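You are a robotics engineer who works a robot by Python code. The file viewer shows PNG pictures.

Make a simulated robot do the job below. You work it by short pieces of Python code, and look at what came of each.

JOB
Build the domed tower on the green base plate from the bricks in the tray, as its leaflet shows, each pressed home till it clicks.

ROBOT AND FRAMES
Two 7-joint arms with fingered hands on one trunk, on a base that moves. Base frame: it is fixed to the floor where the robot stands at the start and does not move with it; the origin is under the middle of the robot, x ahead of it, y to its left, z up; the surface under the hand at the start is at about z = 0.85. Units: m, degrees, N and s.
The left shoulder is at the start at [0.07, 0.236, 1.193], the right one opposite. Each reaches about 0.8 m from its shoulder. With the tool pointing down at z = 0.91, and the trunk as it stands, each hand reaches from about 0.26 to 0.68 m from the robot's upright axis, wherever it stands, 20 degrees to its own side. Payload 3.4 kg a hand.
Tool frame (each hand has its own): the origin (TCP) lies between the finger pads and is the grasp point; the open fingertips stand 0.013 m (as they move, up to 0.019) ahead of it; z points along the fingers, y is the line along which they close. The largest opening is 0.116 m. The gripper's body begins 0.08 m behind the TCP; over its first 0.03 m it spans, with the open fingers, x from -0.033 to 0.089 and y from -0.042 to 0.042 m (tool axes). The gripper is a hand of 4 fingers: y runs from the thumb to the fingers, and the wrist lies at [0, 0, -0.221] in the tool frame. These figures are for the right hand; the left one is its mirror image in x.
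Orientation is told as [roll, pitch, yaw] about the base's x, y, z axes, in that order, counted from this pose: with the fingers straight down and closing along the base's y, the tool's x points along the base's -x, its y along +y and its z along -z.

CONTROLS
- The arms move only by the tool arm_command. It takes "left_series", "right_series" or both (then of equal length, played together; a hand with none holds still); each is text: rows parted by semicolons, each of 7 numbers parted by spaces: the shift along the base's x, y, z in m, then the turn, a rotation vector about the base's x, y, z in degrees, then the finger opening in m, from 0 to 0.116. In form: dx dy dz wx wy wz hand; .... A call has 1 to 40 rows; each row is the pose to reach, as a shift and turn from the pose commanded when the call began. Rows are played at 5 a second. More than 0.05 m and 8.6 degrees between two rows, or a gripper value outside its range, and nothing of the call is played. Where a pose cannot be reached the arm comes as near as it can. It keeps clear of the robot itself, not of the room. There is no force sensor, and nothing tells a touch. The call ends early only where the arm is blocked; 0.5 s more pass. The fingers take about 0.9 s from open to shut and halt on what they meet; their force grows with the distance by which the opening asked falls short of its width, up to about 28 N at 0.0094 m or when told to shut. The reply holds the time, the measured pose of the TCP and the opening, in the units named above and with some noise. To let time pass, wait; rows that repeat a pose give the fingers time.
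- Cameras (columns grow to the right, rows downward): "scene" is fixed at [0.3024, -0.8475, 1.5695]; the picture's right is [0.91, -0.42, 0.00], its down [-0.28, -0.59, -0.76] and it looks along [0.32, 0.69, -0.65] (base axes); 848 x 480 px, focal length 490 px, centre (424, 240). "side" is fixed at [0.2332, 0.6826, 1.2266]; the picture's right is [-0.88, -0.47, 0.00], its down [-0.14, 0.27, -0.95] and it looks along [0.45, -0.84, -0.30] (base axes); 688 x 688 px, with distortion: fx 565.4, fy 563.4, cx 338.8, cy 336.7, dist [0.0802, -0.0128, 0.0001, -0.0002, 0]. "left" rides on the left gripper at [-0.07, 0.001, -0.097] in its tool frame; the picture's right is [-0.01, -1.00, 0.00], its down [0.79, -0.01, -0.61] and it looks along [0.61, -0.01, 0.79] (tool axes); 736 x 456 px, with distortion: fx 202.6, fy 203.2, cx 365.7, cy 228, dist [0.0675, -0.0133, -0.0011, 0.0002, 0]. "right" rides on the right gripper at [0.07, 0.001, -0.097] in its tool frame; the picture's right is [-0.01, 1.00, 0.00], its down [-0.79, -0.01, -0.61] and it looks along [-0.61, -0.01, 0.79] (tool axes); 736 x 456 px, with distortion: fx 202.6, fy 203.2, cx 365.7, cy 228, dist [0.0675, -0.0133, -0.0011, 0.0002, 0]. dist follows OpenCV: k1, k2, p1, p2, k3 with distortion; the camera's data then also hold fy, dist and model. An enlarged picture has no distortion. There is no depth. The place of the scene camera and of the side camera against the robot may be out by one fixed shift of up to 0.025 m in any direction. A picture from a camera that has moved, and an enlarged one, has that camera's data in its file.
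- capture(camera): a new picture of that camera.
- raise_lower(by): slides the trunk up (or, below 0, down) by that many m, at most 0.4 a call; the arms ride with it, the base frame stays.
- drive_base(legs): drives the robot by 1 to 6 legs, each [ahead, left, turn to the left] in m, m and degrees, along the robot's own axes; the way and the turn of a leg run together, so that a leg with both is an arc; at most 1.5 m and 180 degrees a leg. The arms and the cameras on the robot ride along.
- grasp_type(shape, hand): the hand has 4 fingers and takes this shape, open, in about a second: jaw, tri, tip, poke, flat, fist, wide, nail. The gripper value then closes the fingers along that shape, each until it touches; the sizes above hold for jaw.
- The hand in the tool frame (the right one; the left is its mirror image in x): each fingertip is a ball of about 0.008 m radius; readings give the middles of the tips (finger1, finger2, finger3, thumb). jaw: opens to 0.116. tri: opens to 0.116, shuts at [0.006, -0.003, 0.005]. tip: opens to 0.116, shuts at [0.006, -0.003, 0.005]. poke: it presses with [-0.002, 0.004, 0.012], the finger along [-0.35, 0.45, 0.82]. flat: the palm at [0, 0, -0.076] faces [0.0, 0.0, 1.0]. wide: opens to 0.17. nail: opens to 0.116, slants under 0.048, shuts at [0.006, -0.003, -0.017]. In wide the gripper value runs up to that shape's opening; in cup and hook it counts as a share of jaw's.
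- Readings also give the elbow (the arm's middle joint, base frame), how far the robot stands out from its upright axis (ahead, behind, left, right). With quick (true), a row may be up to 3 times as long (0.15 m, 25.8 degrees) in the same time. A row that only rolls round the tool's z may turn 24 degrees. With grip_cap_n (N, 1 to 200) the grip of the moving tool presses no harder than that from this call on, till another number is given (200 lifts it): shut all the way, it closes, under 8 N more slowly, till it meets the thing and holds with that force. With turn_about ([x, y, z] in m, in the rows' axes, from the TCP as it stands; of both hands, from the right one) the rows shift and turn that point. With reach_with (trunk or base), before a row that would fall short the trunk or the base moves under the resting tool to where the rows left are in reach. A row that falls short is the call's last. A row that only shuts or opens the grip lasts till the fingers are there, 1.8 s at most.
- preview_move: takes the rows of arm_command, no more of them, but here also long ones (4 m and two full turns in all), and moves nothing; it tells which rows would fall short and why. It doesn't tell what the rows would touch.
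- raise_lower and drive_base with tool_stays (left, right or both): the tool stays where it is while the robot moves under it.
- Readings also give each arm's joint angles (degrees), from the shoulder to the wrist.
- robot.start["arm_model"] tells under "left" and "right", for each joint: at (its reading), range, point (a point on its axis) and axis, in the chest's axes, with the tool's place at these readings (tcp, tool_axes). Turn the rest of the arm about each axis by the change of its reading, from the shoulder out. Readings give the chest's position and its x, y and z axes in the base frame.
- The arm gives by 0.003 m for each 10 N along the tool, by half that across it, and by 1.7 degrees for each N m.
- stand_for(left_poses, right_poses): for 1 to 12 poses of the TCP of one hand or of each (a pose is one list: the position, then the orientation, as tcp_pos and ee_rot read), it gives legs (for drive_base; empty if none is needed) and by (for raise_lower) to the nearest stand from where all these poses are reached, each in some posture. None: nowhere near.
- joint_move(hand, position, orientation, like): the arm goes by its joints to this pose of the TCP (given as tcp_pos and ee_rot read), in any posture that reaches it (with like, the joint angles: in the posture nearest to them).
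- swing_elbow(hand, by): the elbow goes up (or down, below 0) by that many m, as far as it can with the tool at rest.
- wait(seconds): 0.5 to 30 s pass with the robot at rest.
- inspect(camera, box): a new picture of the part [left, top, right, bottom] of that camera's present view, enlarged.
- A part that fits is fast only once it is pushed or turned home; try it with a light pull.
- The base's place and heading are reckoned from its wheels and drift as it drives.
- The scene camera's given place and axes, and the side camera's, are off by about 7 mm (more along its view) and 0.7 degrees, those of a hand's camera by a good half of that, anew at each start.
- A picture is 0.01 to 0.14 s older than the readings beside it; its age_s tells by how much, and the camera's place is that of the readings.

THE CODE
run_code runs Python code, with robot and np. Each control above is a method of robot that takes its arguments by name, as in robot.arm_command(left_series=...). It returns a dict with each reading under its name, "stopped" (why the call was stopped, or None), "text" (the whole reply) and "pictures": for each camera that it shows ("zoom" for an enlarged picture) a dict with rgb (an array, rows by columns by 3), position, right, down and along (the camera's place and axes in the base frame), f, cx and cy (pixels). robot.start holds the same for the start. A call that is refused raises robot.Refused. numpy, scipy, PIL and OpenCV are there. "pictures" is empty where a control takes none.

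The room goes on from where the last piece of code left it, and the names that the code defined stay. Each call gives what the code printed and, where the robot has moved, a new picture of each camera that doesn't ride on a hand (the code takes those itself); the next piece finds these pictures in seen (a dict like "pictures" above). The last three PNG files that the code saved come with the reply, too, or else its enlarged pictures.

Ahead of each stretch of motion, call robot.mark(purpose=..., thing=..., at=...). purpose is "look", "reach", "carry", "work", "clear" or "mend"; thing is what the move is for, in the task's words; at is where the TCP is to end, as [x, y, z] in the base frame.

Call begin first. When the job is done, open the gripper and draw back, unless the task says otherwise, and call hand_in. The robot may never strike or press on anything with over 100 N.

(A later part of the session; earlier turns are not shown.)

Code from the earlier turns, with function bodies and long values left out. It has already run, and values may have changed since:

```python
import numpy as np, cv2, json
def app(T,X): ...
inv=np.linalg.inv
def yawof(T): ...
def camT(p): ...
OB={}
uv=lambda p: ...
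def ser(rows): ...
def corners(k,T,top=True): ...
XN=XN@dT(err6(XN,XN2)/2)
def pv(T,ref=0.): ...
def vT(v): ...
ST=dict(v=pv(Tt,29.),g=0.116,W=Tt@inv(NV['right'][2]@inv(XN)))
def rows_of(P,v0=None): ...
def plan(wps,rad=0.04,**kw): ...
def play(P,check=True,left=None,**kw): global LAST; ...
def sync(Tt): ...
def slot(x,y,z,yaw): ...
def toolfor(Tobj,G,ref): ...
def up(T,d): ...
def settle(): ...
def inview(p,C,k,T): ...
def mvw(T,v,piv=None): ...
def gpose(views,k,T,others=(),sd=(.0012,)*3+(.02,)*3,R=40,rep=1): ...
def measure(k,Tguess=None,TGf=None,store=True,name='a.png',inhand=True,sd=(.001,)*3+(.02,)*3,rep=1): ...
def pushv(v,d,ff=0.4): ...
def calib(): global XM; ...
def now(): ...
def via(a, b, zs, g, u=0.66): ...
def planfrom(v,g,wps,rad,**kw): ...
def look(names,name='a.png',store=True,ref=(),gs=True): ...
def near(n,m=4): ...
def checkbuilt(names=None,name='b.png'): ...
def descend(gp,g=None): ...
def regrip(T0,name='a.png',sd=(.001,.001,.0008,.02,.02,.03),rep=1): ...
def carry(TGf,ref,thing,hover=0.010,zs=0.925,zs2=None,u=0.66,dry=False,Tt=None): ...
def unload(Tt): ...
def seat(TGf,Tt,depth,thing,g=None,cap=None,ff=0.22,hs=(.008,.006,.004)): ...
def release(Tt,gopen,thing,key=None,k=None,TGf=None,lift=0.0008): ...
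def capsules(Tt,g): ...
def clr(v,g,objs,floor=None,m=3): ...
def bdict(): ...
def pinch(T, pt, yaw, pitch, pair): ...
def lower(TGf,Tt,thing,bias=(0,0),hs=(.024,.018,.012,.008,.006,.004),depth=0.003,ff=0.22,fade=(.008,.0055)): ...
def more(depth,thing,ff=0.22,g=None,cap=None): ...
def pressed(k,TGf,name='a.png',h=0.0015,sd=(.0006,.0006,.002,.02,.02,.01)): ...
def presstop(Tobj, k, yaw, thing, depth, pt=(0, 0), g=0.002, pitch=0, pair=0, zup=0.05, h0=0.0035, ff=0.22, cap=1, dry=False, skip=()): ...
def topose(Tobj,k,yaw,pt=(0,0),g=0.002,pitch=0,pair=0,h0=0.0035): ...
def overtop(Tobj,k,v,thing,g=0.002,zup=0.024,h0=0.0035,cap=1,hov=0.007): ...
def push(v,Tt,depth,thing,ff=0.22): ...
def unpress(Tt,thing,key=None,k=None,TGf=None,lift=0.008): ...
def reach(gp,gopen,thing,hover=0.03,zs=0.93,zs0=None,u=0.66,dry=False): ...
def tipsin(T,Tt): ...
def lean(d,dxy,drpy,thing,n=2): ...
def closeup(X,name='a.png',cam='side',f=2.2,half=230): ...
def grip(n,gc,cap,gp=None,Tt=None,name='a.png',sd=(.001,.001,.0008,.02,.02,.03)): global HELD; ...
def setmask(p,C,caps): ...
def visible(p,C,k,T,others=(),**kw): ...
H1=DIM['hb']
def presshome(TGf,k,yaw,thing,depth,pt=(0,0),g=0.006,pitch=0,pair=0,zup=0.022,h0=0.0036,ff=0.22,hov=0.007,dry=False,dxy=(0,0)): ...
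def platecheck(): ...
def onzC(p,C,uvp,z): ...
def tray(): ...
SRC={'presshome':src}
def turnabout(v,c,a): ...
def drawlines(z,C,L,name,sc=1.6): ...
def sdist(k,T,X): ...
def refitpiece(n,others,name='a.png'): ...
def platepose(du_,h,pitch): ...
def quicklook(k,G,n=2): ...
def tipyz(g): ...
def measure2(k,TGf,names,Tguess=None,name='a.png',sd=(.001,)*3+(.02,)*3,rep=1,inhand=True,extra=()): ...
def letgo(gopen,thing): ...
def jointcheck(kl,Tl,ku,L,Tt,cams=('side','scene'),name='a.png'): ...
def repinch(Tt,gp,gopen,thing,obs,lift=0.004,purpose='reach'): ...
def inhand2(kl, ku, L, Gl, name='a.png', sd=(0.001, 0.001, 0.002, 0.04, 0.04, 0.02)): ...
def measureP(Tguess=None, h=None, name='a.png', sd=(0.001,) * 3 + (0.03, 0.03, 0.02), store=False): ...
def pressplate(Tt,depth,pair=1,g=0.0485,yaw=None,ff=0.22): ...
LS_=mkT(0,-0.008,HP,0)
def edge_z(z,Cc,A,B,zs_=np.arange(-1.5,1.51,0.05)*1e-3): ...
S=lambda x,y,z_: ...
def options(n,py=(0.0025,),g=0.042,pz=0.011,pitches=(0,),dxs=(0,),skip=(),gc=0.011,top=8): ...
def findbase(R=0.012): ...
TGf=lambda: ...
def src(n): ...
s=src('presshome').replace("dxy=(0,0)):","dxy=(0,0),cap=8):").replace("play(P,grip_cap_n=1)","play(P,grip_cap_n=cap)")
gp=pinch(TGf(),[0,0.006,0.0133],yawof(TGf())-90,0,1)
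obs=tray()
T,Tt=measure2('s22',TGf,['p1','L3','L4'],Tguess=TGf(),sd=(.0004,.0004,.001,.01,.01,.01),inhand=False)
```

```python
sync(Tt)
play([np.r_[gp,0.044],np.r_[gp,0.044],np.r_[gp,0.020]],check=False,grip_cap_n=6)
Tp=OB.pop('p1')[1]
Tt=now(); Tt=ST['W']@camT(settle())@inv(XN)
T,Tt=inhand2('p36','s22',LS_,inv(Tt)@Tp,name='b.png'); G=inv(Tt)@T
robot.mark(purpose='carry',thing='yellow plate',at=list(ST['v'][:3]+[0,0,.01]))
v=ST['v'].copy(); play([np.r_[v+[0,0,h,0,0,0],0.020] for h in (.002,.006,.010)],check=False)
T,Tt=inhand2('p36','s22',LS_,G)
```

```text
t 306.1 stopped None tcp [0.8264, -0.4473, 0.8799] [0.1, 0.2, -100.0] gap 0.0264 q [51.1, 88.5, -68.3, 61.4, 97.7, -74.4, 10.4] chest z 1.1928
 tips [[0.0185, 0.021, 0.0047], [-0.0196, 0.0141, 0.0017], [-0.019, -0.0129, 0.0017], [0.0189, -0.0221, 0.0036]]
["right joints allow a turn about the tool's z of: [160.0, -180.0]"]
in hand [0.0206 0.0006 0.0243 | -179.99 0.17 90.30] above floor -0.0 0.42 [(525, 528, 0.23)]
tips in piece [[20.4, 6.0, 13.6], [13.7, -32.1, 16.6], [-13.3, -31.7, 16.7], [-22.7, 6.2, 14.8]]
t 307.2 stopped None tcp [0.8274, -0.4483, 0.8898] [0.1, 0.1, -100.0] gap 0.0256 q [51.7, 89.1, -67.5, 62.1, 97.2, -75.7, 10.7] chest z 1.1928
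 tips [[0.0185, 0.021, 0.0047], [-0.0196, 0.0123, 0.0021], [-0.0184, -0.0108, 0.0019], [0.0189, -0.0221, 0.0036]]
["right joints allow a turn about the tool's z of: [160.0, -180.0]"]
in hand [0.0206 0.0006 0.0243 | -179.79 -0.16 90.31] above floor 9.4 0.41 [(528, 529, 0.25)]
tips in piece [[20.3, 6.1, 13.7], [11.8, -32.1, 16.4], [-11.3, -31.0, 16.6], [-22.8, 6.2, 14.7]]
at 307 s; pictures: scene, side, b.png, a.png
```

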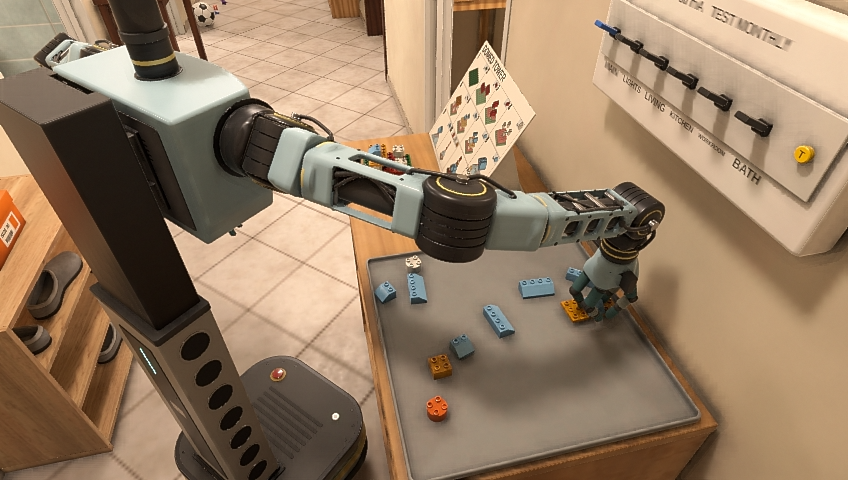

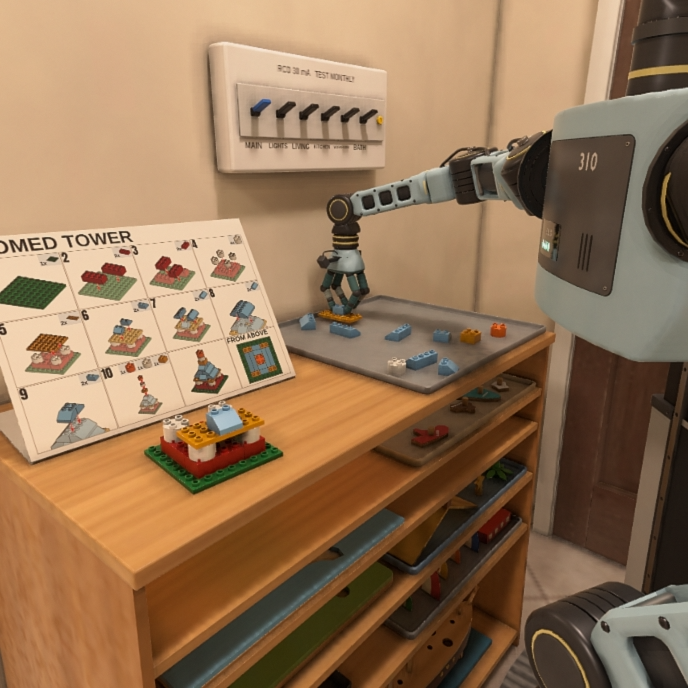

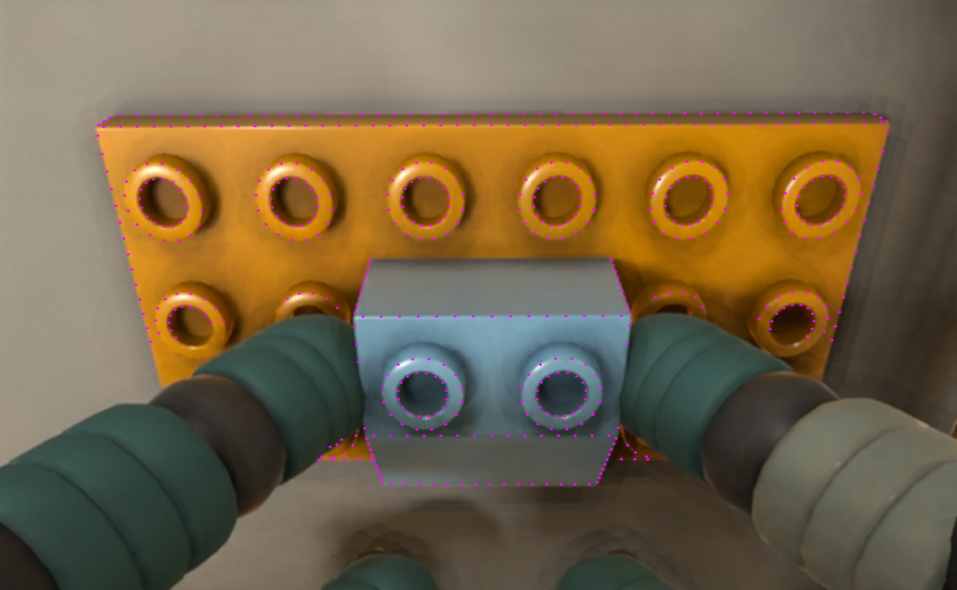

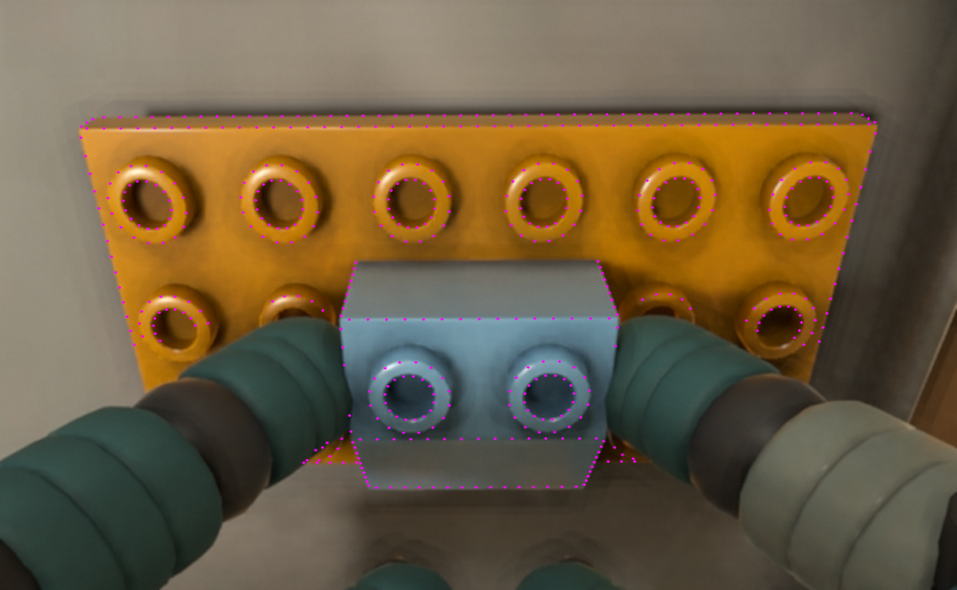

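```python
HELD=['p36',inv(Tt)@T,'p1',Tp]; OBS=bdict
TGf=lambda:slot(24,0,2*H1,90)
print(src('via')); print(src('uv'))
print(uv(OB['base'][1][:3,3]))
def carryP(TGf,ref,hover=0.010,zs=0.925,zs2=None,u=0.66):
    G=HELD[1]; g=ST['g']; v0=ST['v'].copy()
    vh=toolfor(up(TGf(),hover),G,ref); zs2=zs if zs2 is None else zs2
    vi=via(v0,vh,zs,g,u); vi[-1][2]=zs2
    if len(vi)>1: vi[0][2]=(zs+zs2)/2
    wps=[np.r_[v0[:2],zs,v0[3:],g]]+vi+[np.r_[vh[:2],max(zs2,vh[2]+0.01),vh[3:],g],np.r_[vh,g]]
    return plan(wps,rad=[0.02]+[0.1]*len(vi)+[0.015],ramp=(3,4))
def heldclr(v,ob,k=None,G=None):
    k=HELD[0] if k is None else k; G=HELD[1] if G is None else G
    c=corners(k,np.eye(4)); lo,hi=c.min(0),c.max(0)
    xs=np.linspace(lo[0],hi[0],13); ys=np.linspace(lo[1],hi[1],7)
    X=app(vT(v)@G,[[x,y,lo[2]] for x in xs for y in ys])
    return min((round(float(sdist(kk,T,X).min()*1000),1),n) for n,(kk,T) in ob.items())
def pathcheck(P,ob=None):
    if ob is None: ob=tray(); ob.update(bdict())
    Q=np.concatenate([[P[i]+(P[i+1]-P[i])*s for s in (0,.33,.67)] for i in range(len(P)-1)]+[P[-1:]])
    for i in range(0,len(Q),3):
        q=Q[i:i+3]; print(i//3,Q[i].round(3),min(heldclr(p[:6],ob) for p in q),min(clr(p[:6],p[6],ob,m=1)[0] for p in q))
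P=carryP(TGf,-17,hover=0.014,zs=0.922,zs2=0.965,u=0.65); pathcheck(P)
print(robot.preview_move(right_series=ser(rows_of(P)))['text'])
```

```text
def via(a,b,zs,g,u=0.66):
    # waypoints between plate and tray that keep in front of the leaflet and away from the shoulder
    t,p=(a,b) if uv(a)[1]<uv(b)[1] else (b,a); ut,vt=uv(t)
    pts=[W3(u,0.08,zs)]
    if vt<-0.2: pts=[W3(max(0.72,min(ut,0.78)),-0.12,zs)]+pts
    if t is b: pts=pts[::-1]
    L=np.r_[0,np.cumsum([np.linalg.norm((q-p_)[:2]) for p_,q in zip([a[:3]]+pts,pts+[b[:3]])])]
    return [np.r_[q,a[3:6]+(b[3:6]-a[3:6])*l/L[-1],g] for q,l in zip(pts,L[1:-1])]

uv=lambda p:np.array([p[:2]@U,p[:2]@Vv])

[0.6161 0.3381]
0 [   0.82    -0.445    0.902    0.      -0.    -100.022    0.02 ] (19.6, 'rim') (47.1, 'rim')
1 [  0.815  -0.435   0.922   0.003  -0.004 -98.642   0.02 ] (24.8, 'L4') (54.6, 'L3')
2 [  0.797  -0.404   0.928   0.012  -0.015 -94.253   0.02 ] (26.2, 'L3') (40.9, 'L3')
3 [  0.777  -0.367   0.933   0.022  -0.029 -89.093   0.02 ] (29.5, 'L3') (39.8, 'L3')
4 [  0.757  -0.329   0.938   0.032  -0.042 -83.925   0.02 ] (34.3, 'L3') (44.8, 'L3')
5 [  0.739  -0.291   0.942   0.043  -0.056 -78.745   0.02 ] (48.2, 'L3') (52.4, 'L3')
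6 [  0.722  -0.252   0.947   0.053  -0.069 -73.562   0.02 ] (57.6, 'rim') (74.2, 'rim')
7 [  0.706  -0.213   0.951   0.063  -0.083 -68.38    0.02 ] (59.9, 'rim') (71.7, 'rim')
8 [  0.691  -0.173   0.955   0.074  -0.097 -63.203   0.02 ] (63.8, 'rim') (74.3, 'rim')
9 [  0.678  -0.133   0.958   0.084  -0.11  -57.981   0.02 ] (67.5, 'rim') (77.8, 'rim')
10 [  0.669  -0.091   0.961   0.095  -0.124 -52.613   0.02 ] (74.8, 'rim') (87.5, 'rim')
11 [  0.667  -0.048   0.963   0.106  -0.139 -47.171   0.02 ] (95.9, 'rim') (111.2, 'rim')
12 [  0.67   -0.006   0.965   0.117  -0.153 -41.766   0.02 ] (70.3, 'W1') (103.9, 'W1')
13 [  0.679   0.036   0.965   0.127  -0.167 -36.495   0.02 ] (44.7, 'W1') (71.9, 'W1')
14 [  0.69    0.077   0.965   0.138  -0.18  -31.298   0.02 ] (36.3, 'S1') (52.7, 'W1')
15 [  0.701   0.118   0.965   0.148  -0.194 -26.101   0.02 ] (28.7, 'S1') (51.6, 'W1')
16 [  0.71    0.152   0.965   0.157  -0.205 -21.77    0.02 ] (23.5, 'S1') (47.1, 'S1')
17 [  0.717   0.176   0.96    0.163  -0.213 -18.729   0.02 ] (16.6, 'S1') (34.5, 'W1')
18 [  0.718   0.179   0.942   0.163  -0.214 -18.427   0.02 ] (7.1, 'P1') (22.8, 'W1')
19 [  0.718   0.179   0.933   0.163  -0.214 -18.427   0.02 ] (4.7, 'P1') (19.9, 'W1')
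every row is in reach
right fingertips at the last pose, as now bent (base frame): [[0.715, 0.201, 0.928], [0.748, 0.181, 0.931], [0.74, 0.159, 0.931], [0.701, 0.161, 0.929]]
at 307 s; pictures: scene, side
```

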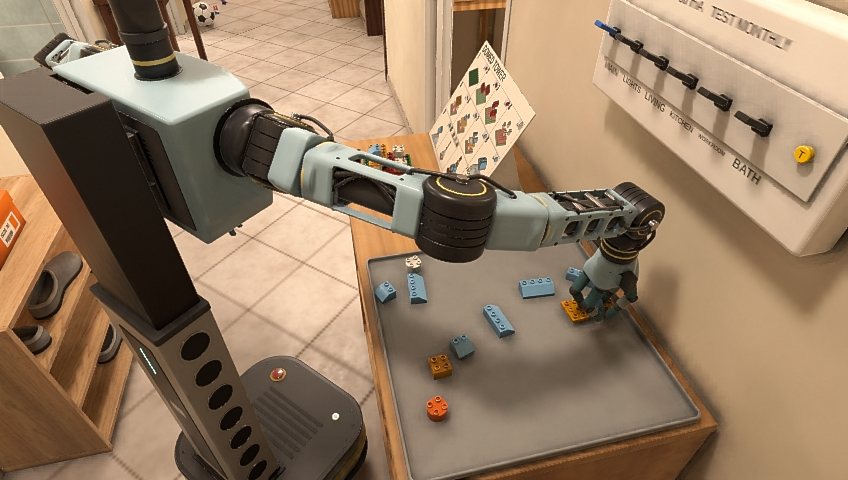

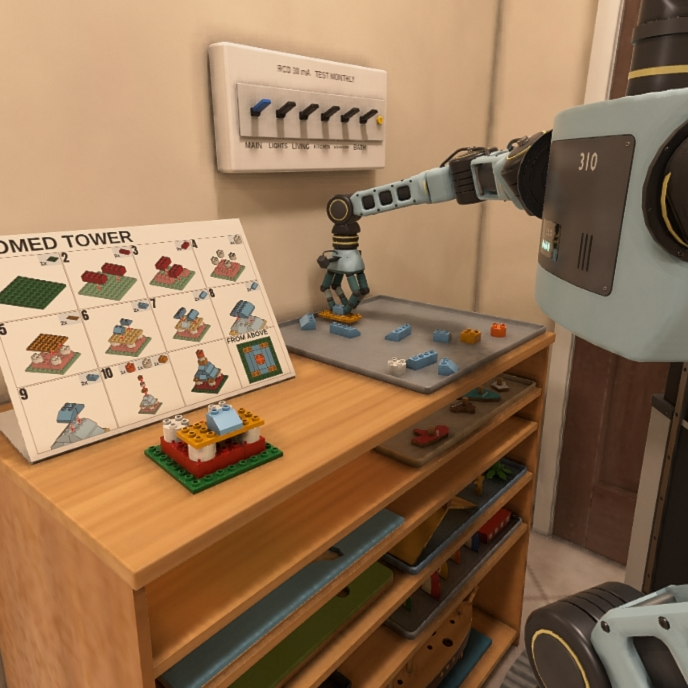

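```python
carry(lambda:slot(25.5,0,2*H1,90),-17,'yellow plate',hover=0.0145,zs=0.922,zs2=0.965,u=0.65)
platecheck()
T,Tt=measureP()
```

```text
rows 20 to [  0.719    0.1782   0.934    0.1635  -0.2142 -18.4269]
t 312.3 stopped None tcp [0.7288, 0.1763, 0.9344] [0.4, 0.2, -18.8] gap 0.0256 q [75.6, 16.3, -73.5, 66.6, 72.5, -94.8, 4.9] chest z 1.1966
 tips [[0.0185, 0.021, 0.0047], [-0.0196, 0.0123, 0.0021], [-0.0184, -0.0108, 0.0019], [0.0189, -0.0221, 0.0036]]
["right joints allow a turn about the tool's z of: [170.0, -170.0]"]
plate d(mm) -0.11 0.05 -0.03  rot 0.00 0.00 0.00 [(777, 783, 0.14)]
plate d(mm) -0.05 0.02 0.00  rot 0.00 0.00 -0.00 [(499, 503, 0.13)]
cam vs guess [-0.1  -0.24  0.34 -0.05  0.09  0.03] 0.335 {'n': 1585, 'med': 0.5, 'sd': array([0.12, 0.13, 0.08, 0.06, 0.04, 0.04])}
OFFSET  : d(mm) 4.02 0.34 14.57  rot 0.09 -0.00 -0.17 0.376 [(525, 529, 0.41), (675, 680, 0.19)]
tool-cmd [ 2.35 -0.78 -0.13  0.48  0.42 -0.11]
in hand [0.0205 0.0008 0.0243 | 179.79 -0.55 90.36]
tips in piece [[20.1, -2.0, 19.8], [11.6, -40.1, 22.2], [-11.5, -39.1, 22.1], [-23.1, -1.8, 20.5]]
at 312 s; pictures: scene, side, a.png
```

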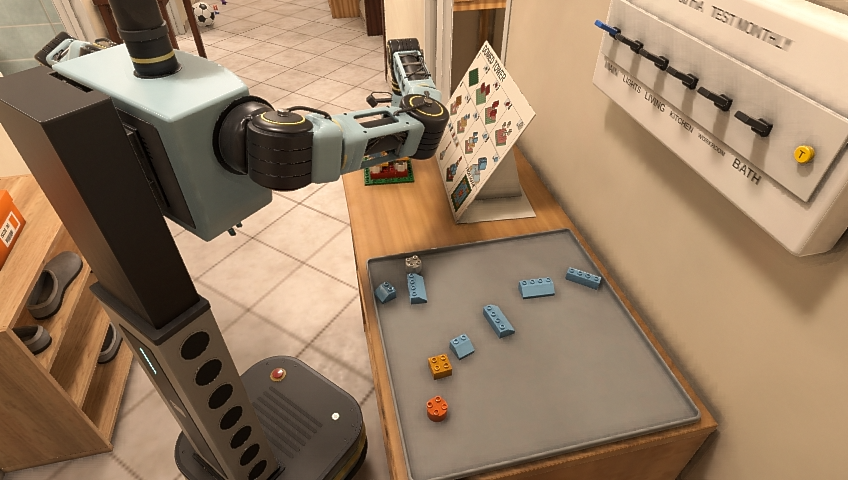

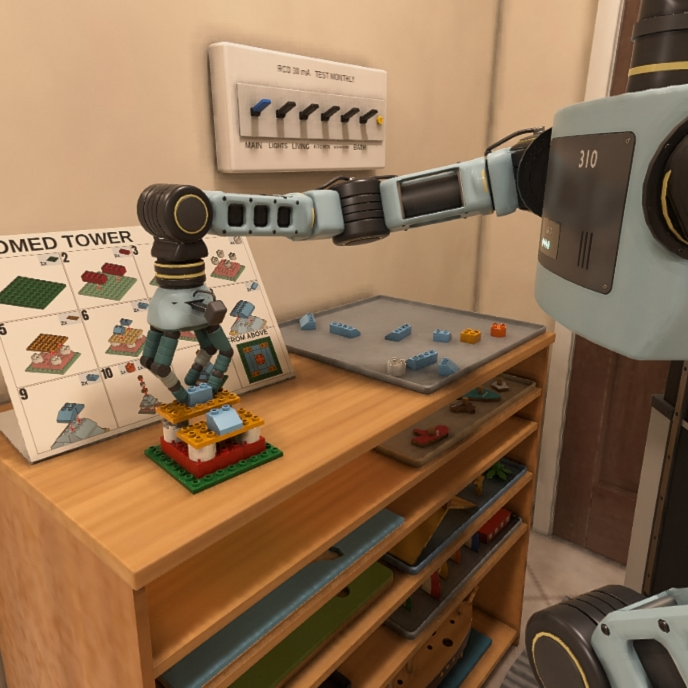

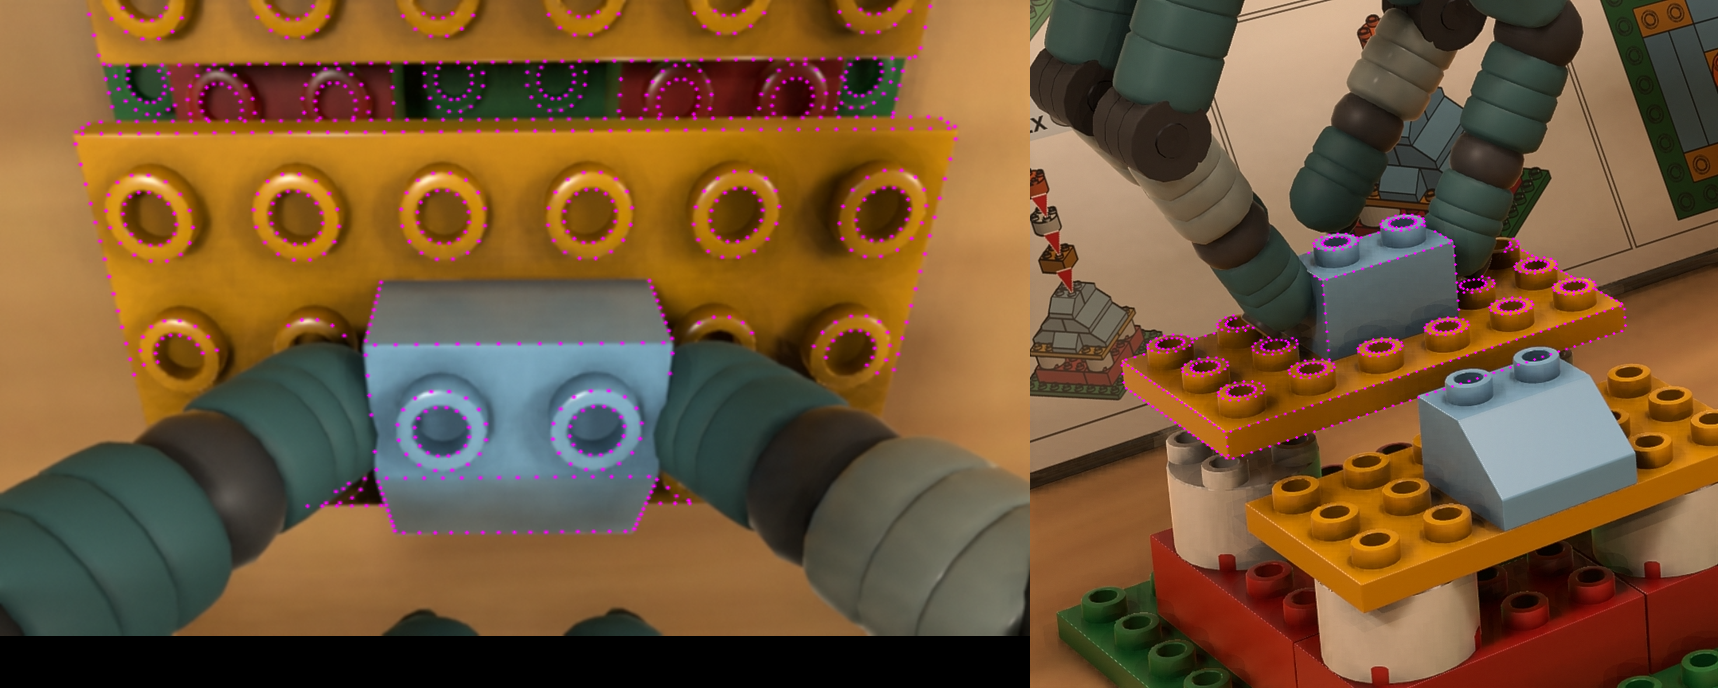

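```python
lower(TGf,Tt,'yellow plate',bias=(1.3,0),hs=(.0125,.010,.008,.0062,.005,.0042),fade=(.0058,.0042),depth=0.0012)
T,Tt=measureP()
```

```text
t 314.0 stopped None tcp [0.7239, 0.1757, 0.9232] [0.5, 0.3, -18.8] gap 0.0253 q [74.3, 16.4, -73.8, 67.1, 71.8, -93.8, 5.4] chest z 1.1967
 tips [[0.0185, 0.021, 0.0047], [-0.0196, 0.0123, 0.0021], [-0.0184, -0.0108, 0.0019], [0.019, -0.0208, 0.0043]]
["right joints allow a turn about the tool's z of: [170.0, -170.0]"]
plate d(mm) -0.05 0.03 0.00  rot 0.00 0.00 -0.00 [(500, 503, 0.13)]
cam vs guess [-0.07  0.12 -0.59 -0.01  0.1   0.04] 0.387 {'n': 1120, 'med': 0.46, 'sd': array([0.18, 0.19, 0.12, 0.11, 0.08, 0.06])}
OFFSET  : d(mm) 0.91 -0.81 4.48  rot 0.07 -0.06 -0.17 0.368 [(519, 523, 0.36), (524, 529, 0.28)]
tool-cmd [ 0.09 -1.22  1.23  0.13  0.08 -0.14]
in hand [0.0202 0.0008 0.0239 | 179.65 -0.60 90.39]
tips in piece [[20.0, -1.7, 19.4], [11.5, -39.9, 21.7], [-11.6, -38.9, 21.6], [-21.8, -1.5, 19.4]]
at 314 s; pictures: scene, side, a.png
```

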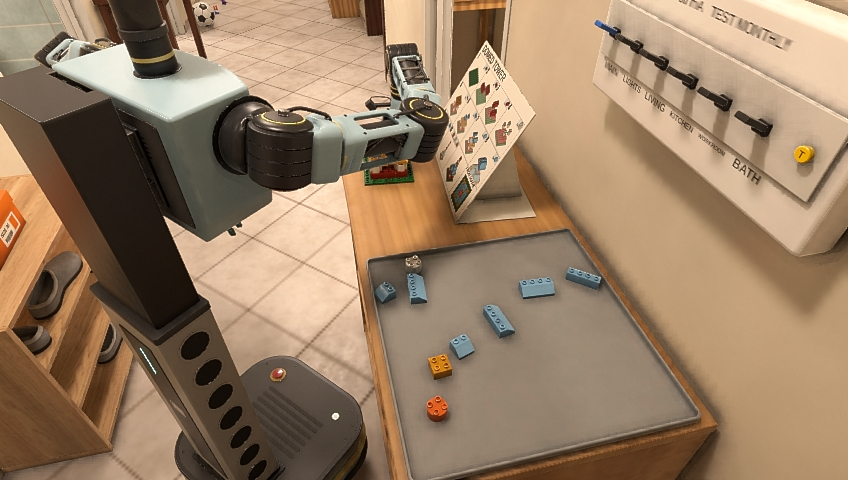

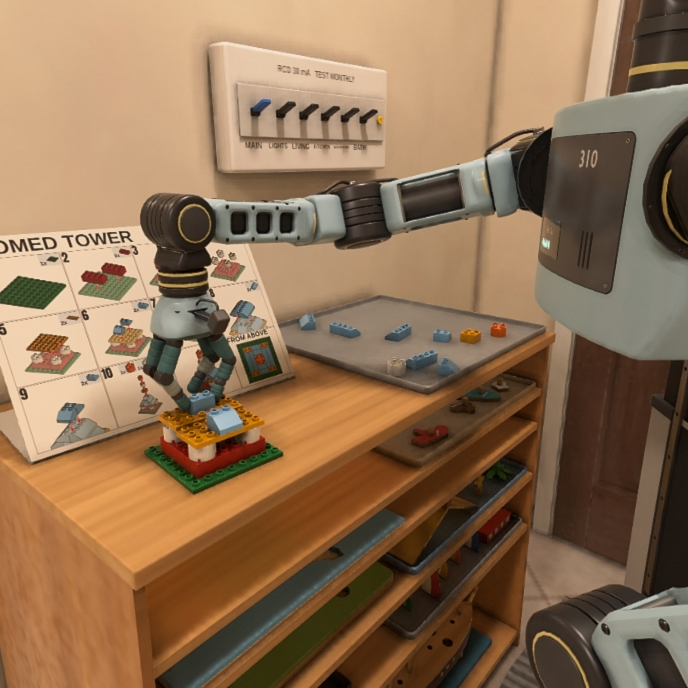

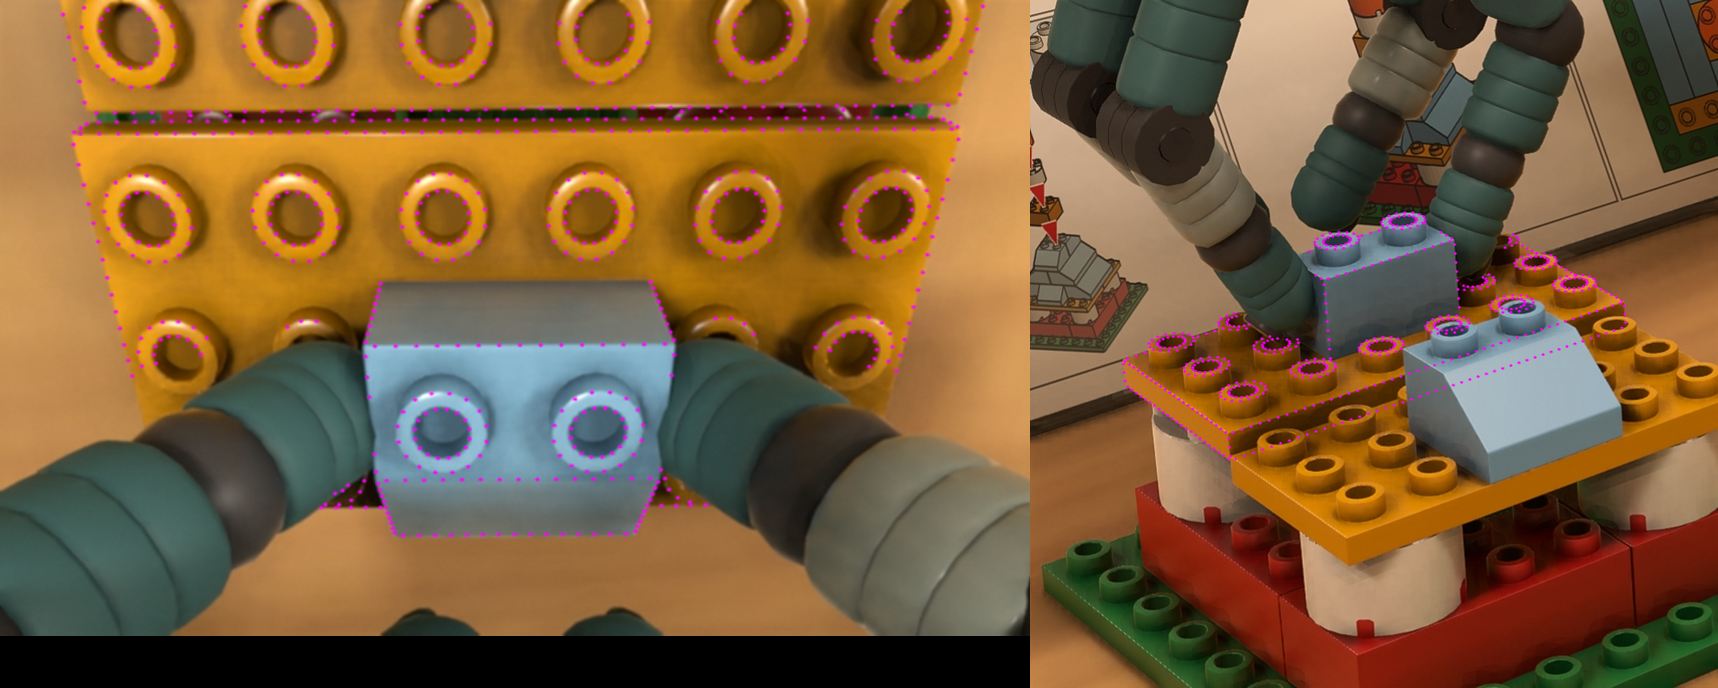

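```python
d=(TGf()[:3,3]-T[:3,3]); d[2]=0; print(d*1e3)
v=ST['v'].copy(); v[:3]+=d*0.95
robot.mark(purpose='carry',thing='yellow plate',at=list(v[:3])); play([np.r_[v,ST['g']]]*2,check=False)
T,Tt=measureP(name=None)
```

```text
[-0.6056  1.0597  0.    ]
t 314.7 stopped None tcp [0.723, 0.1765, 0.9233] [0.1, -0.1, -18.2] gap 0.0253 q [74.6, 15.8, -74.0, 66.5, 71.7, -94.2, 4.9] chest z 1.1966
 tips [[0.0185, 0.021, 0.0047], [-0.0196, 0.0123, 0.0021], [-0.0184, -0.0108, 0.0019], [0.0192, -0.022, 0.0039]]
["right joints allow a turn about the tool's z of: [170.0, -170.0]"]
plate d(mm) -0.06 0.02 0.00  rot 0.00 0.00 -0.01 [(499, 503, 0.13)]
cam vs guess [ 0.26  0.57  0.49 -0.18  0.17  0.02] 0.359 {'n': 914, 'med': 0.48, 'sd': array([0.18, 0.2 , 0.13, 0.12, 0.07, 0.06])}
OFFSET  : d(mm) 0.88 -0.83 4.57  rot -0.02 -1.56 -0.02 0.37 [(517, 527, 0.34), (512, 513, 0.26)]
tool-cmd [ 0.11 -1.79  1.34 -0.29 -0.32  0.32]
in hand [0.0198 0.0009 0.0238 | 178.55 -0.28 90.70]
tips in piece [[20.0, -1.5, 19.1], [11.8, -39.8, 20.7], [-11.3, -38.9, 20.8], [-23.0, -1.4, 19.7]]
at 315 s; pictures: scene, side, 1422_zoom.png, 1423_zoom.png, 1424_zoom.png
```

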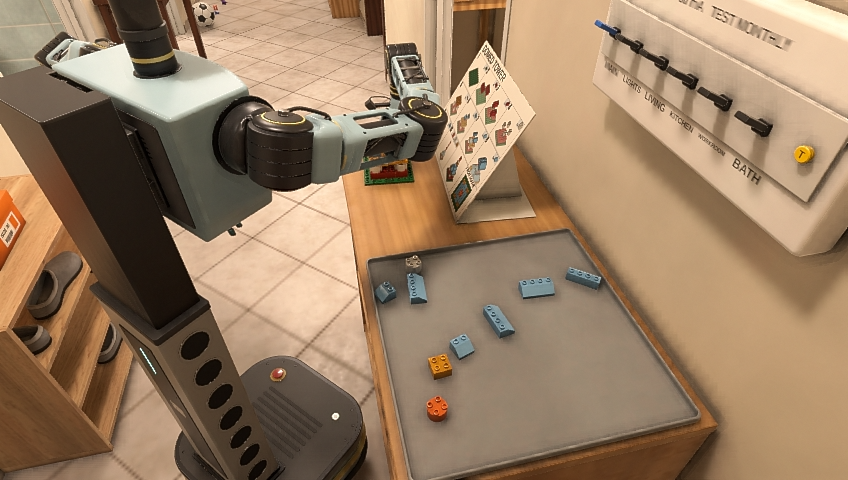

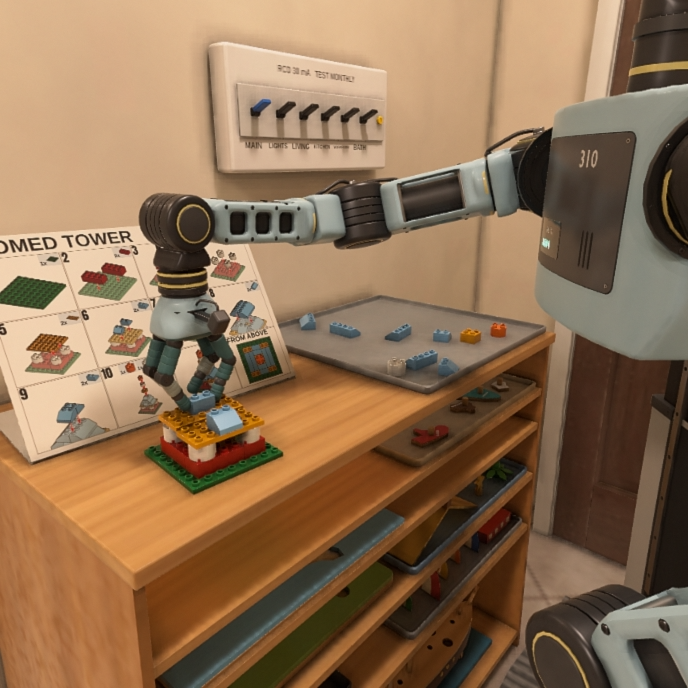

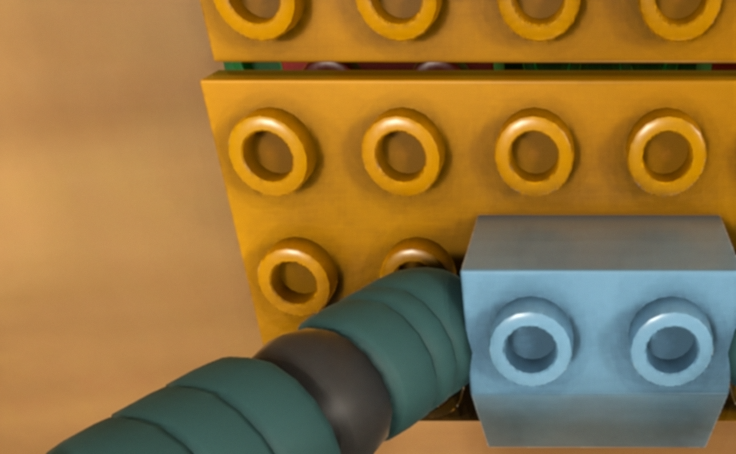

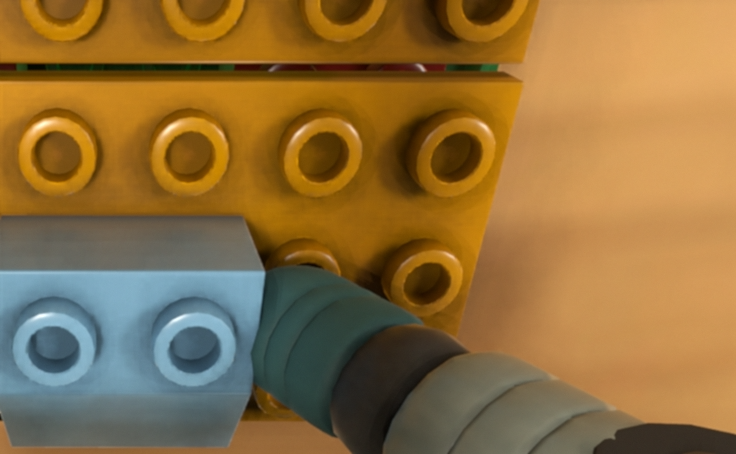

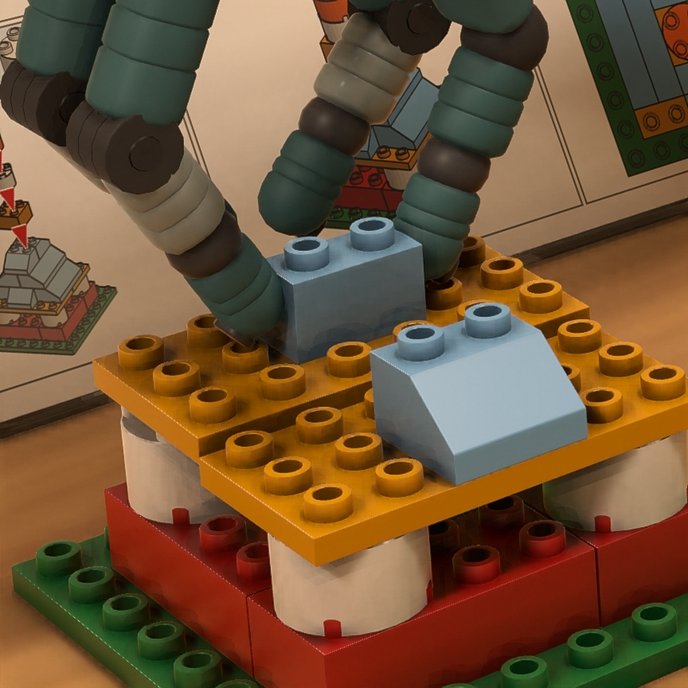

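```python
sync(Tt); vs=toolfor(TGf(),HELD[1],ST['v'][5]); v0=ST['v'].copy(); print(((vs-v0)*[1e3,1e3,1e3,1,1,1]).round(2))
```

```text
[ 0.04  0.86 -5.11  0.03  1.56  0.02]
at 315 s; pictures: none, as the robot has not moved
```

```python
g=ST['g']; vb=v0.copy(); vb[0]+=-0.0003; vb[1]+=0.0009; vb[4]+=0.7
# the command stood 1.3 mm below and 1.8 mm beside the measured pose
cmd=ST['v'].copy()
ST['v']=v0-np.array([0.11,-1.79,1.34,0,0,0])*1e-3
P=[np.r_[v0+[0,0,.001,0,0,0],g],np.r_[vb+[0,0,.001,0,0,0],g],np.r_[vb+[0,0,.001,0,0,0],g]]
robot.mark(purpose='carry',thing='yellow plate',at=list(vb[:3])); play(np.array(P),check=False)
T,Tt=measureP()
```

```text
t 315.5 stopped None tcp [0.723, 0.1771, 0.9235] [0.1, 0.6, -18.3] gap 0.0253 q [74.5, 16.1, -73.7, 66.8, 72.1, -94.3, 4.9] chest z 1.1965
 tips [[0.0185, 0.021, 0.0047], [-0.0196, 0.0123, 0.0021], [-0.0184, -0.0108, 0.0019], [0.0192, -0.022, 0.0039]]
["right joints allow a turn about the tool's z of: [170.0, -170.0]"]
plate d(mm) 0.88 -1.62 0.00  rot 0.00 0.00 -0.17 [(498, 504, 0.35)]
  plate pose updated
cam vs guess [ 0.28  0.55  0.51  0.02 -0.06  0.23] 0.379 {'n': 934, 'med': 0.49, 'sd': array([0.18, 0.2 , 0.13, 0.12, 0.07, 0.06])}
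OFFSET  : d(mm) -0.03 0.15 4.12  rot -0.22 -1.51 0.03 0.373 [(419, 429, 0.38), (509, 511, 0.31)]
tool-cmd [ 0.28 -1.87 -1.26  0.04  0.07 -0.32]
in hand [0.0198 0.0010 0.0242 | 177.83 -0.51 90.51]
tips in piece [[19.8, -1.8, 19.6], [11.5, -40.1, 20.7], [-11.6, -39.1, 20.7], [-23.2, -1.5, 20.1]]
at 315 s; pictures: scene, side, a.png
```

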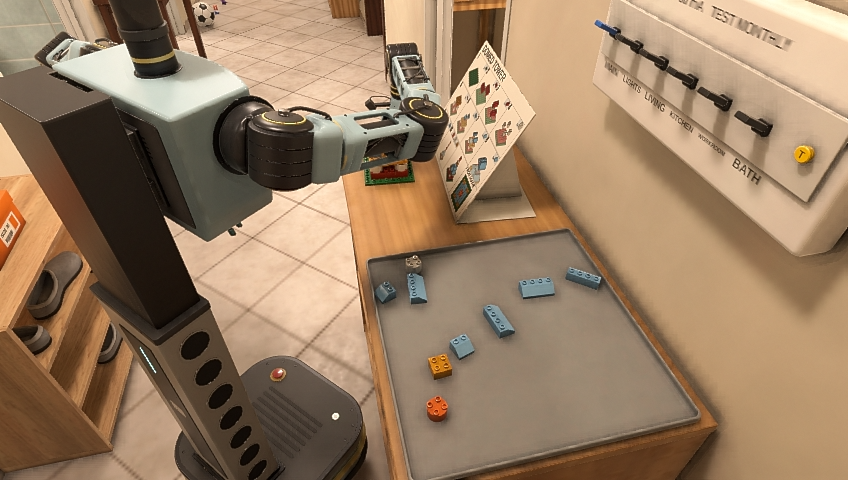

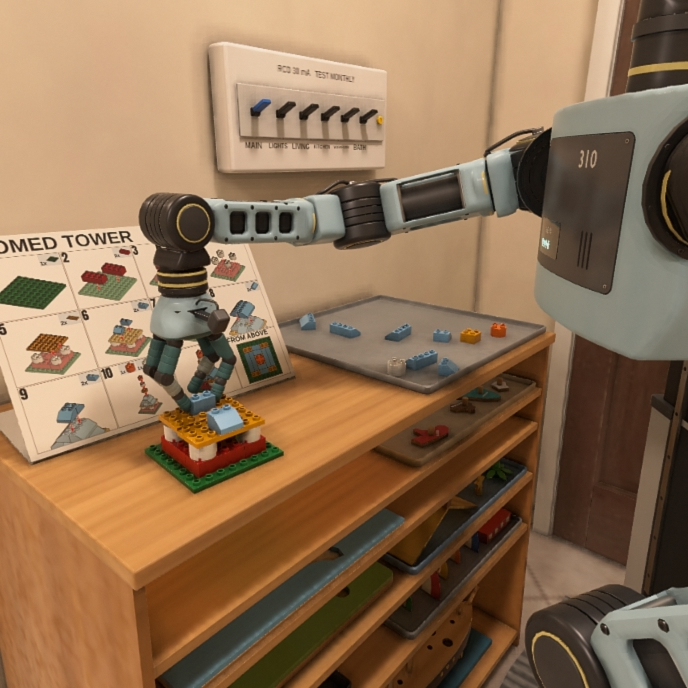

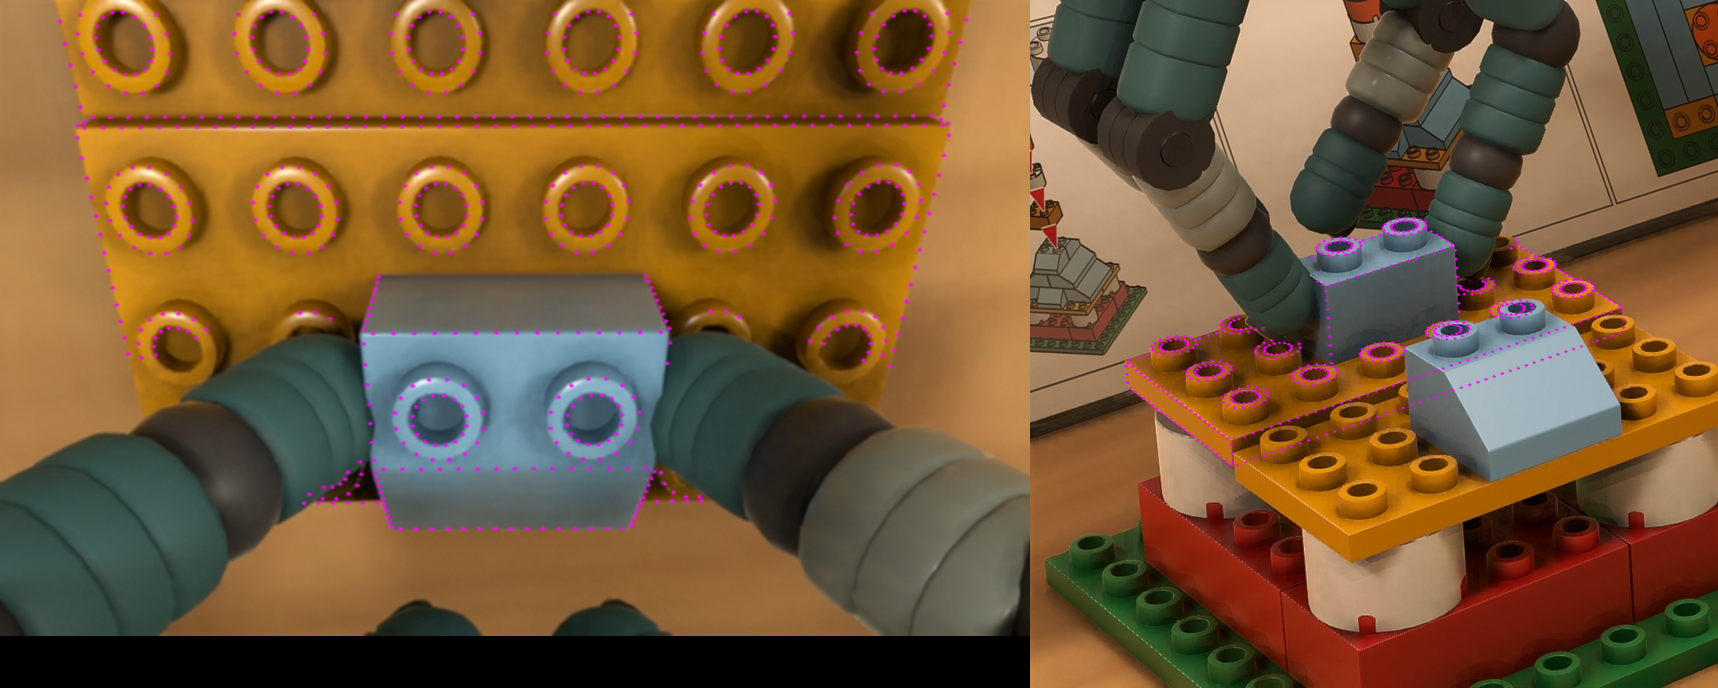

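```python
letgo(0.0485,'yellow plate'); platecheck()
T,Tt=measureP(Tguess=up(TGf(),0.004))
```

```text
t 316.9 stopped None tcp [0.7228, 0.1771, 0.924] [0.1, 0.7, -18.3] gap 0.0488 q [74.5, 16.1, -73.6, 66.7, 72.1, -94.4, 4.9] chest z 1.1966
 tips [[0.0185, 0.0321, 0.0049], [-0.0185, 0.0316, 0.004], [-0.019, -0.0315, 0.0043], [0.0183, -0.0329, 0.0038]]
["right joints allow a turn about the tool's z of: [170.0, -170.0]"]
plate d(mm) -0.54 -0.01 -0.01  rot -0.00 -0.00 0.15 [(778, 784, 0.13)]
plate d(mm) -0.02 0.00 0.00  rot 0.00 0.00 -0.01 [(498, 503, 0.13)]
cam vs guess [ 0.54  0.27 -0.64 -0.11  0.11 -0.05] 0.386 {'n': 1165, 'med': 0.42, 'sd': array([0.18, 0.19, 0.12, 0.1 , 0.08, 0.05])}
OFFSET  : d(mm) -0.05 0.06 3.74  rot -0.11 -1.18 0.07 0.38 [(523, 525, 0.26), (482, 483, 0.26)]
tool-cmd [-0.45 -1.2   0.06 -0.02  0.01 -0.01]
in hand [0.0194 0.0007 0.0259 | 178.21 -0.35 90.63]
tips in piece [[31.3, -1.2, 21.1], [31.2, -38.3, 20.9], [-31.9, -39.4, 20.2], [-33.7, -2.2, 21.8]]
at 317 s; pictures: scene, side, a.png
```

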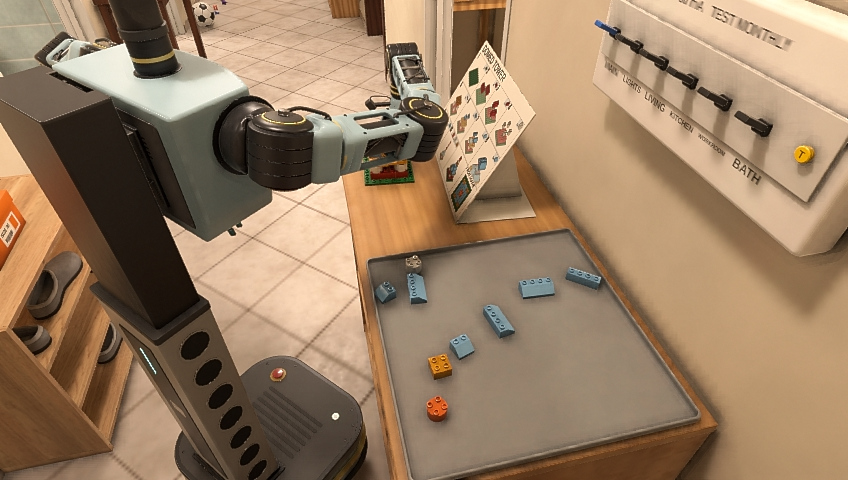

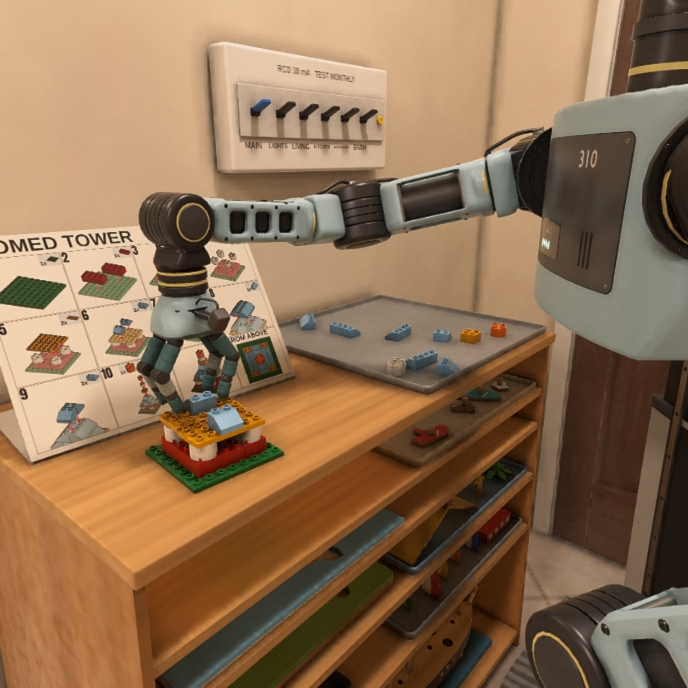

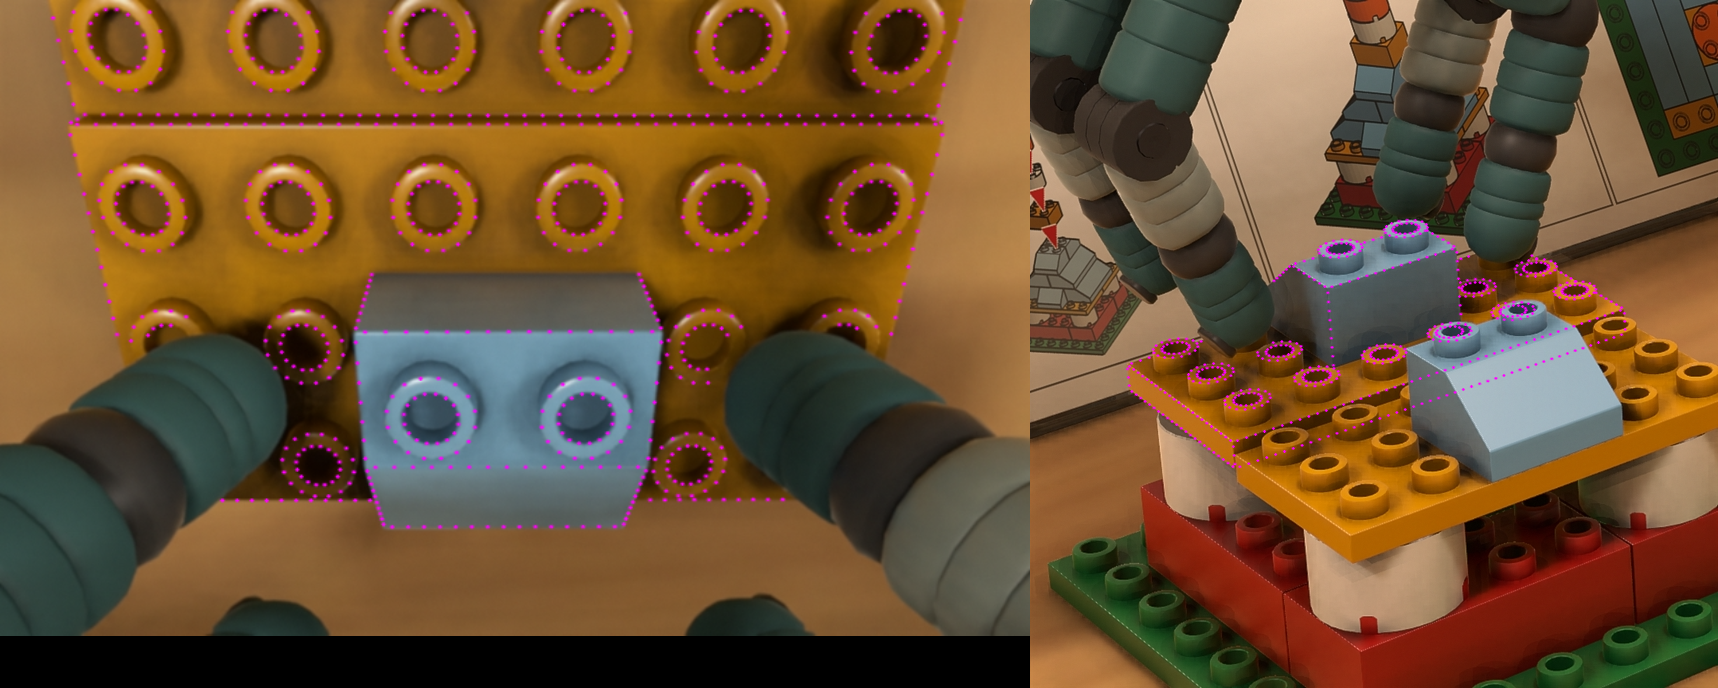

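```python
pressplate(Tt,0.021); platecheck()
T,Tt=measureP(Tguess=up(TGf(),0.001))
```

```text
others when home [(1.1, 'W1'), (1.1, 'W2')]
t 319.9 stopped None tcp [0.7327, 0.1753, 0.9158] [1.8, 0.9, -19.0] gap 0.0491 q [73.4, 15.5, -73.2, 63.1, 71.2, -91.5, 2.5] chest z 1.1963
 tips [[0.0191, 0.0289, 0.0027], [-0.0185, 0.0316, 0.004], [-0.0191, -0.0318, 0.0044], [0.0193, -0.0338, 0.0051]]
["right joints allow a turn about the tool's z of: [170.0, -170.0]"]
plate d(mm) 0.06 0.02 -0.06  rot -0.00 -0.00 0.03 [(776, 783, 0.13)]
plate d(mm) -0.10 0.05 0.00  rot 0.00 0.00 -0.01 [(499, 503, 0.13)]
cam vs guess [-0.27 -0.95  0.36  0.03  0.14 -0.06] 0.438 {'n': 286, 'med': 0.26, 'sd': array([0.36, 0.4 , 0.26, 0.24, 0.15, 0.1 ])}
OFFSET  : d(mm) -0.06 0.05 0.50  rot -0.30 0.49 0.08 0.381 [(528, 537, 0.28), (425, 426, 0.29)]
tool-cmd [-2.84  0.62 18.61  2.02  0.92 -0.01]
in hand [0.0274 -0.0033 0.0204 | 179.57 -2.32 89.88]
tips in piece [[31.4, -8.5, 19.0], [34.1, -46.1, 17.5], [-29.3, -46.5, 14.5], [-31.2, -8.1, 14.0]]
at 320 s; pictures: scene, side, a.png
```

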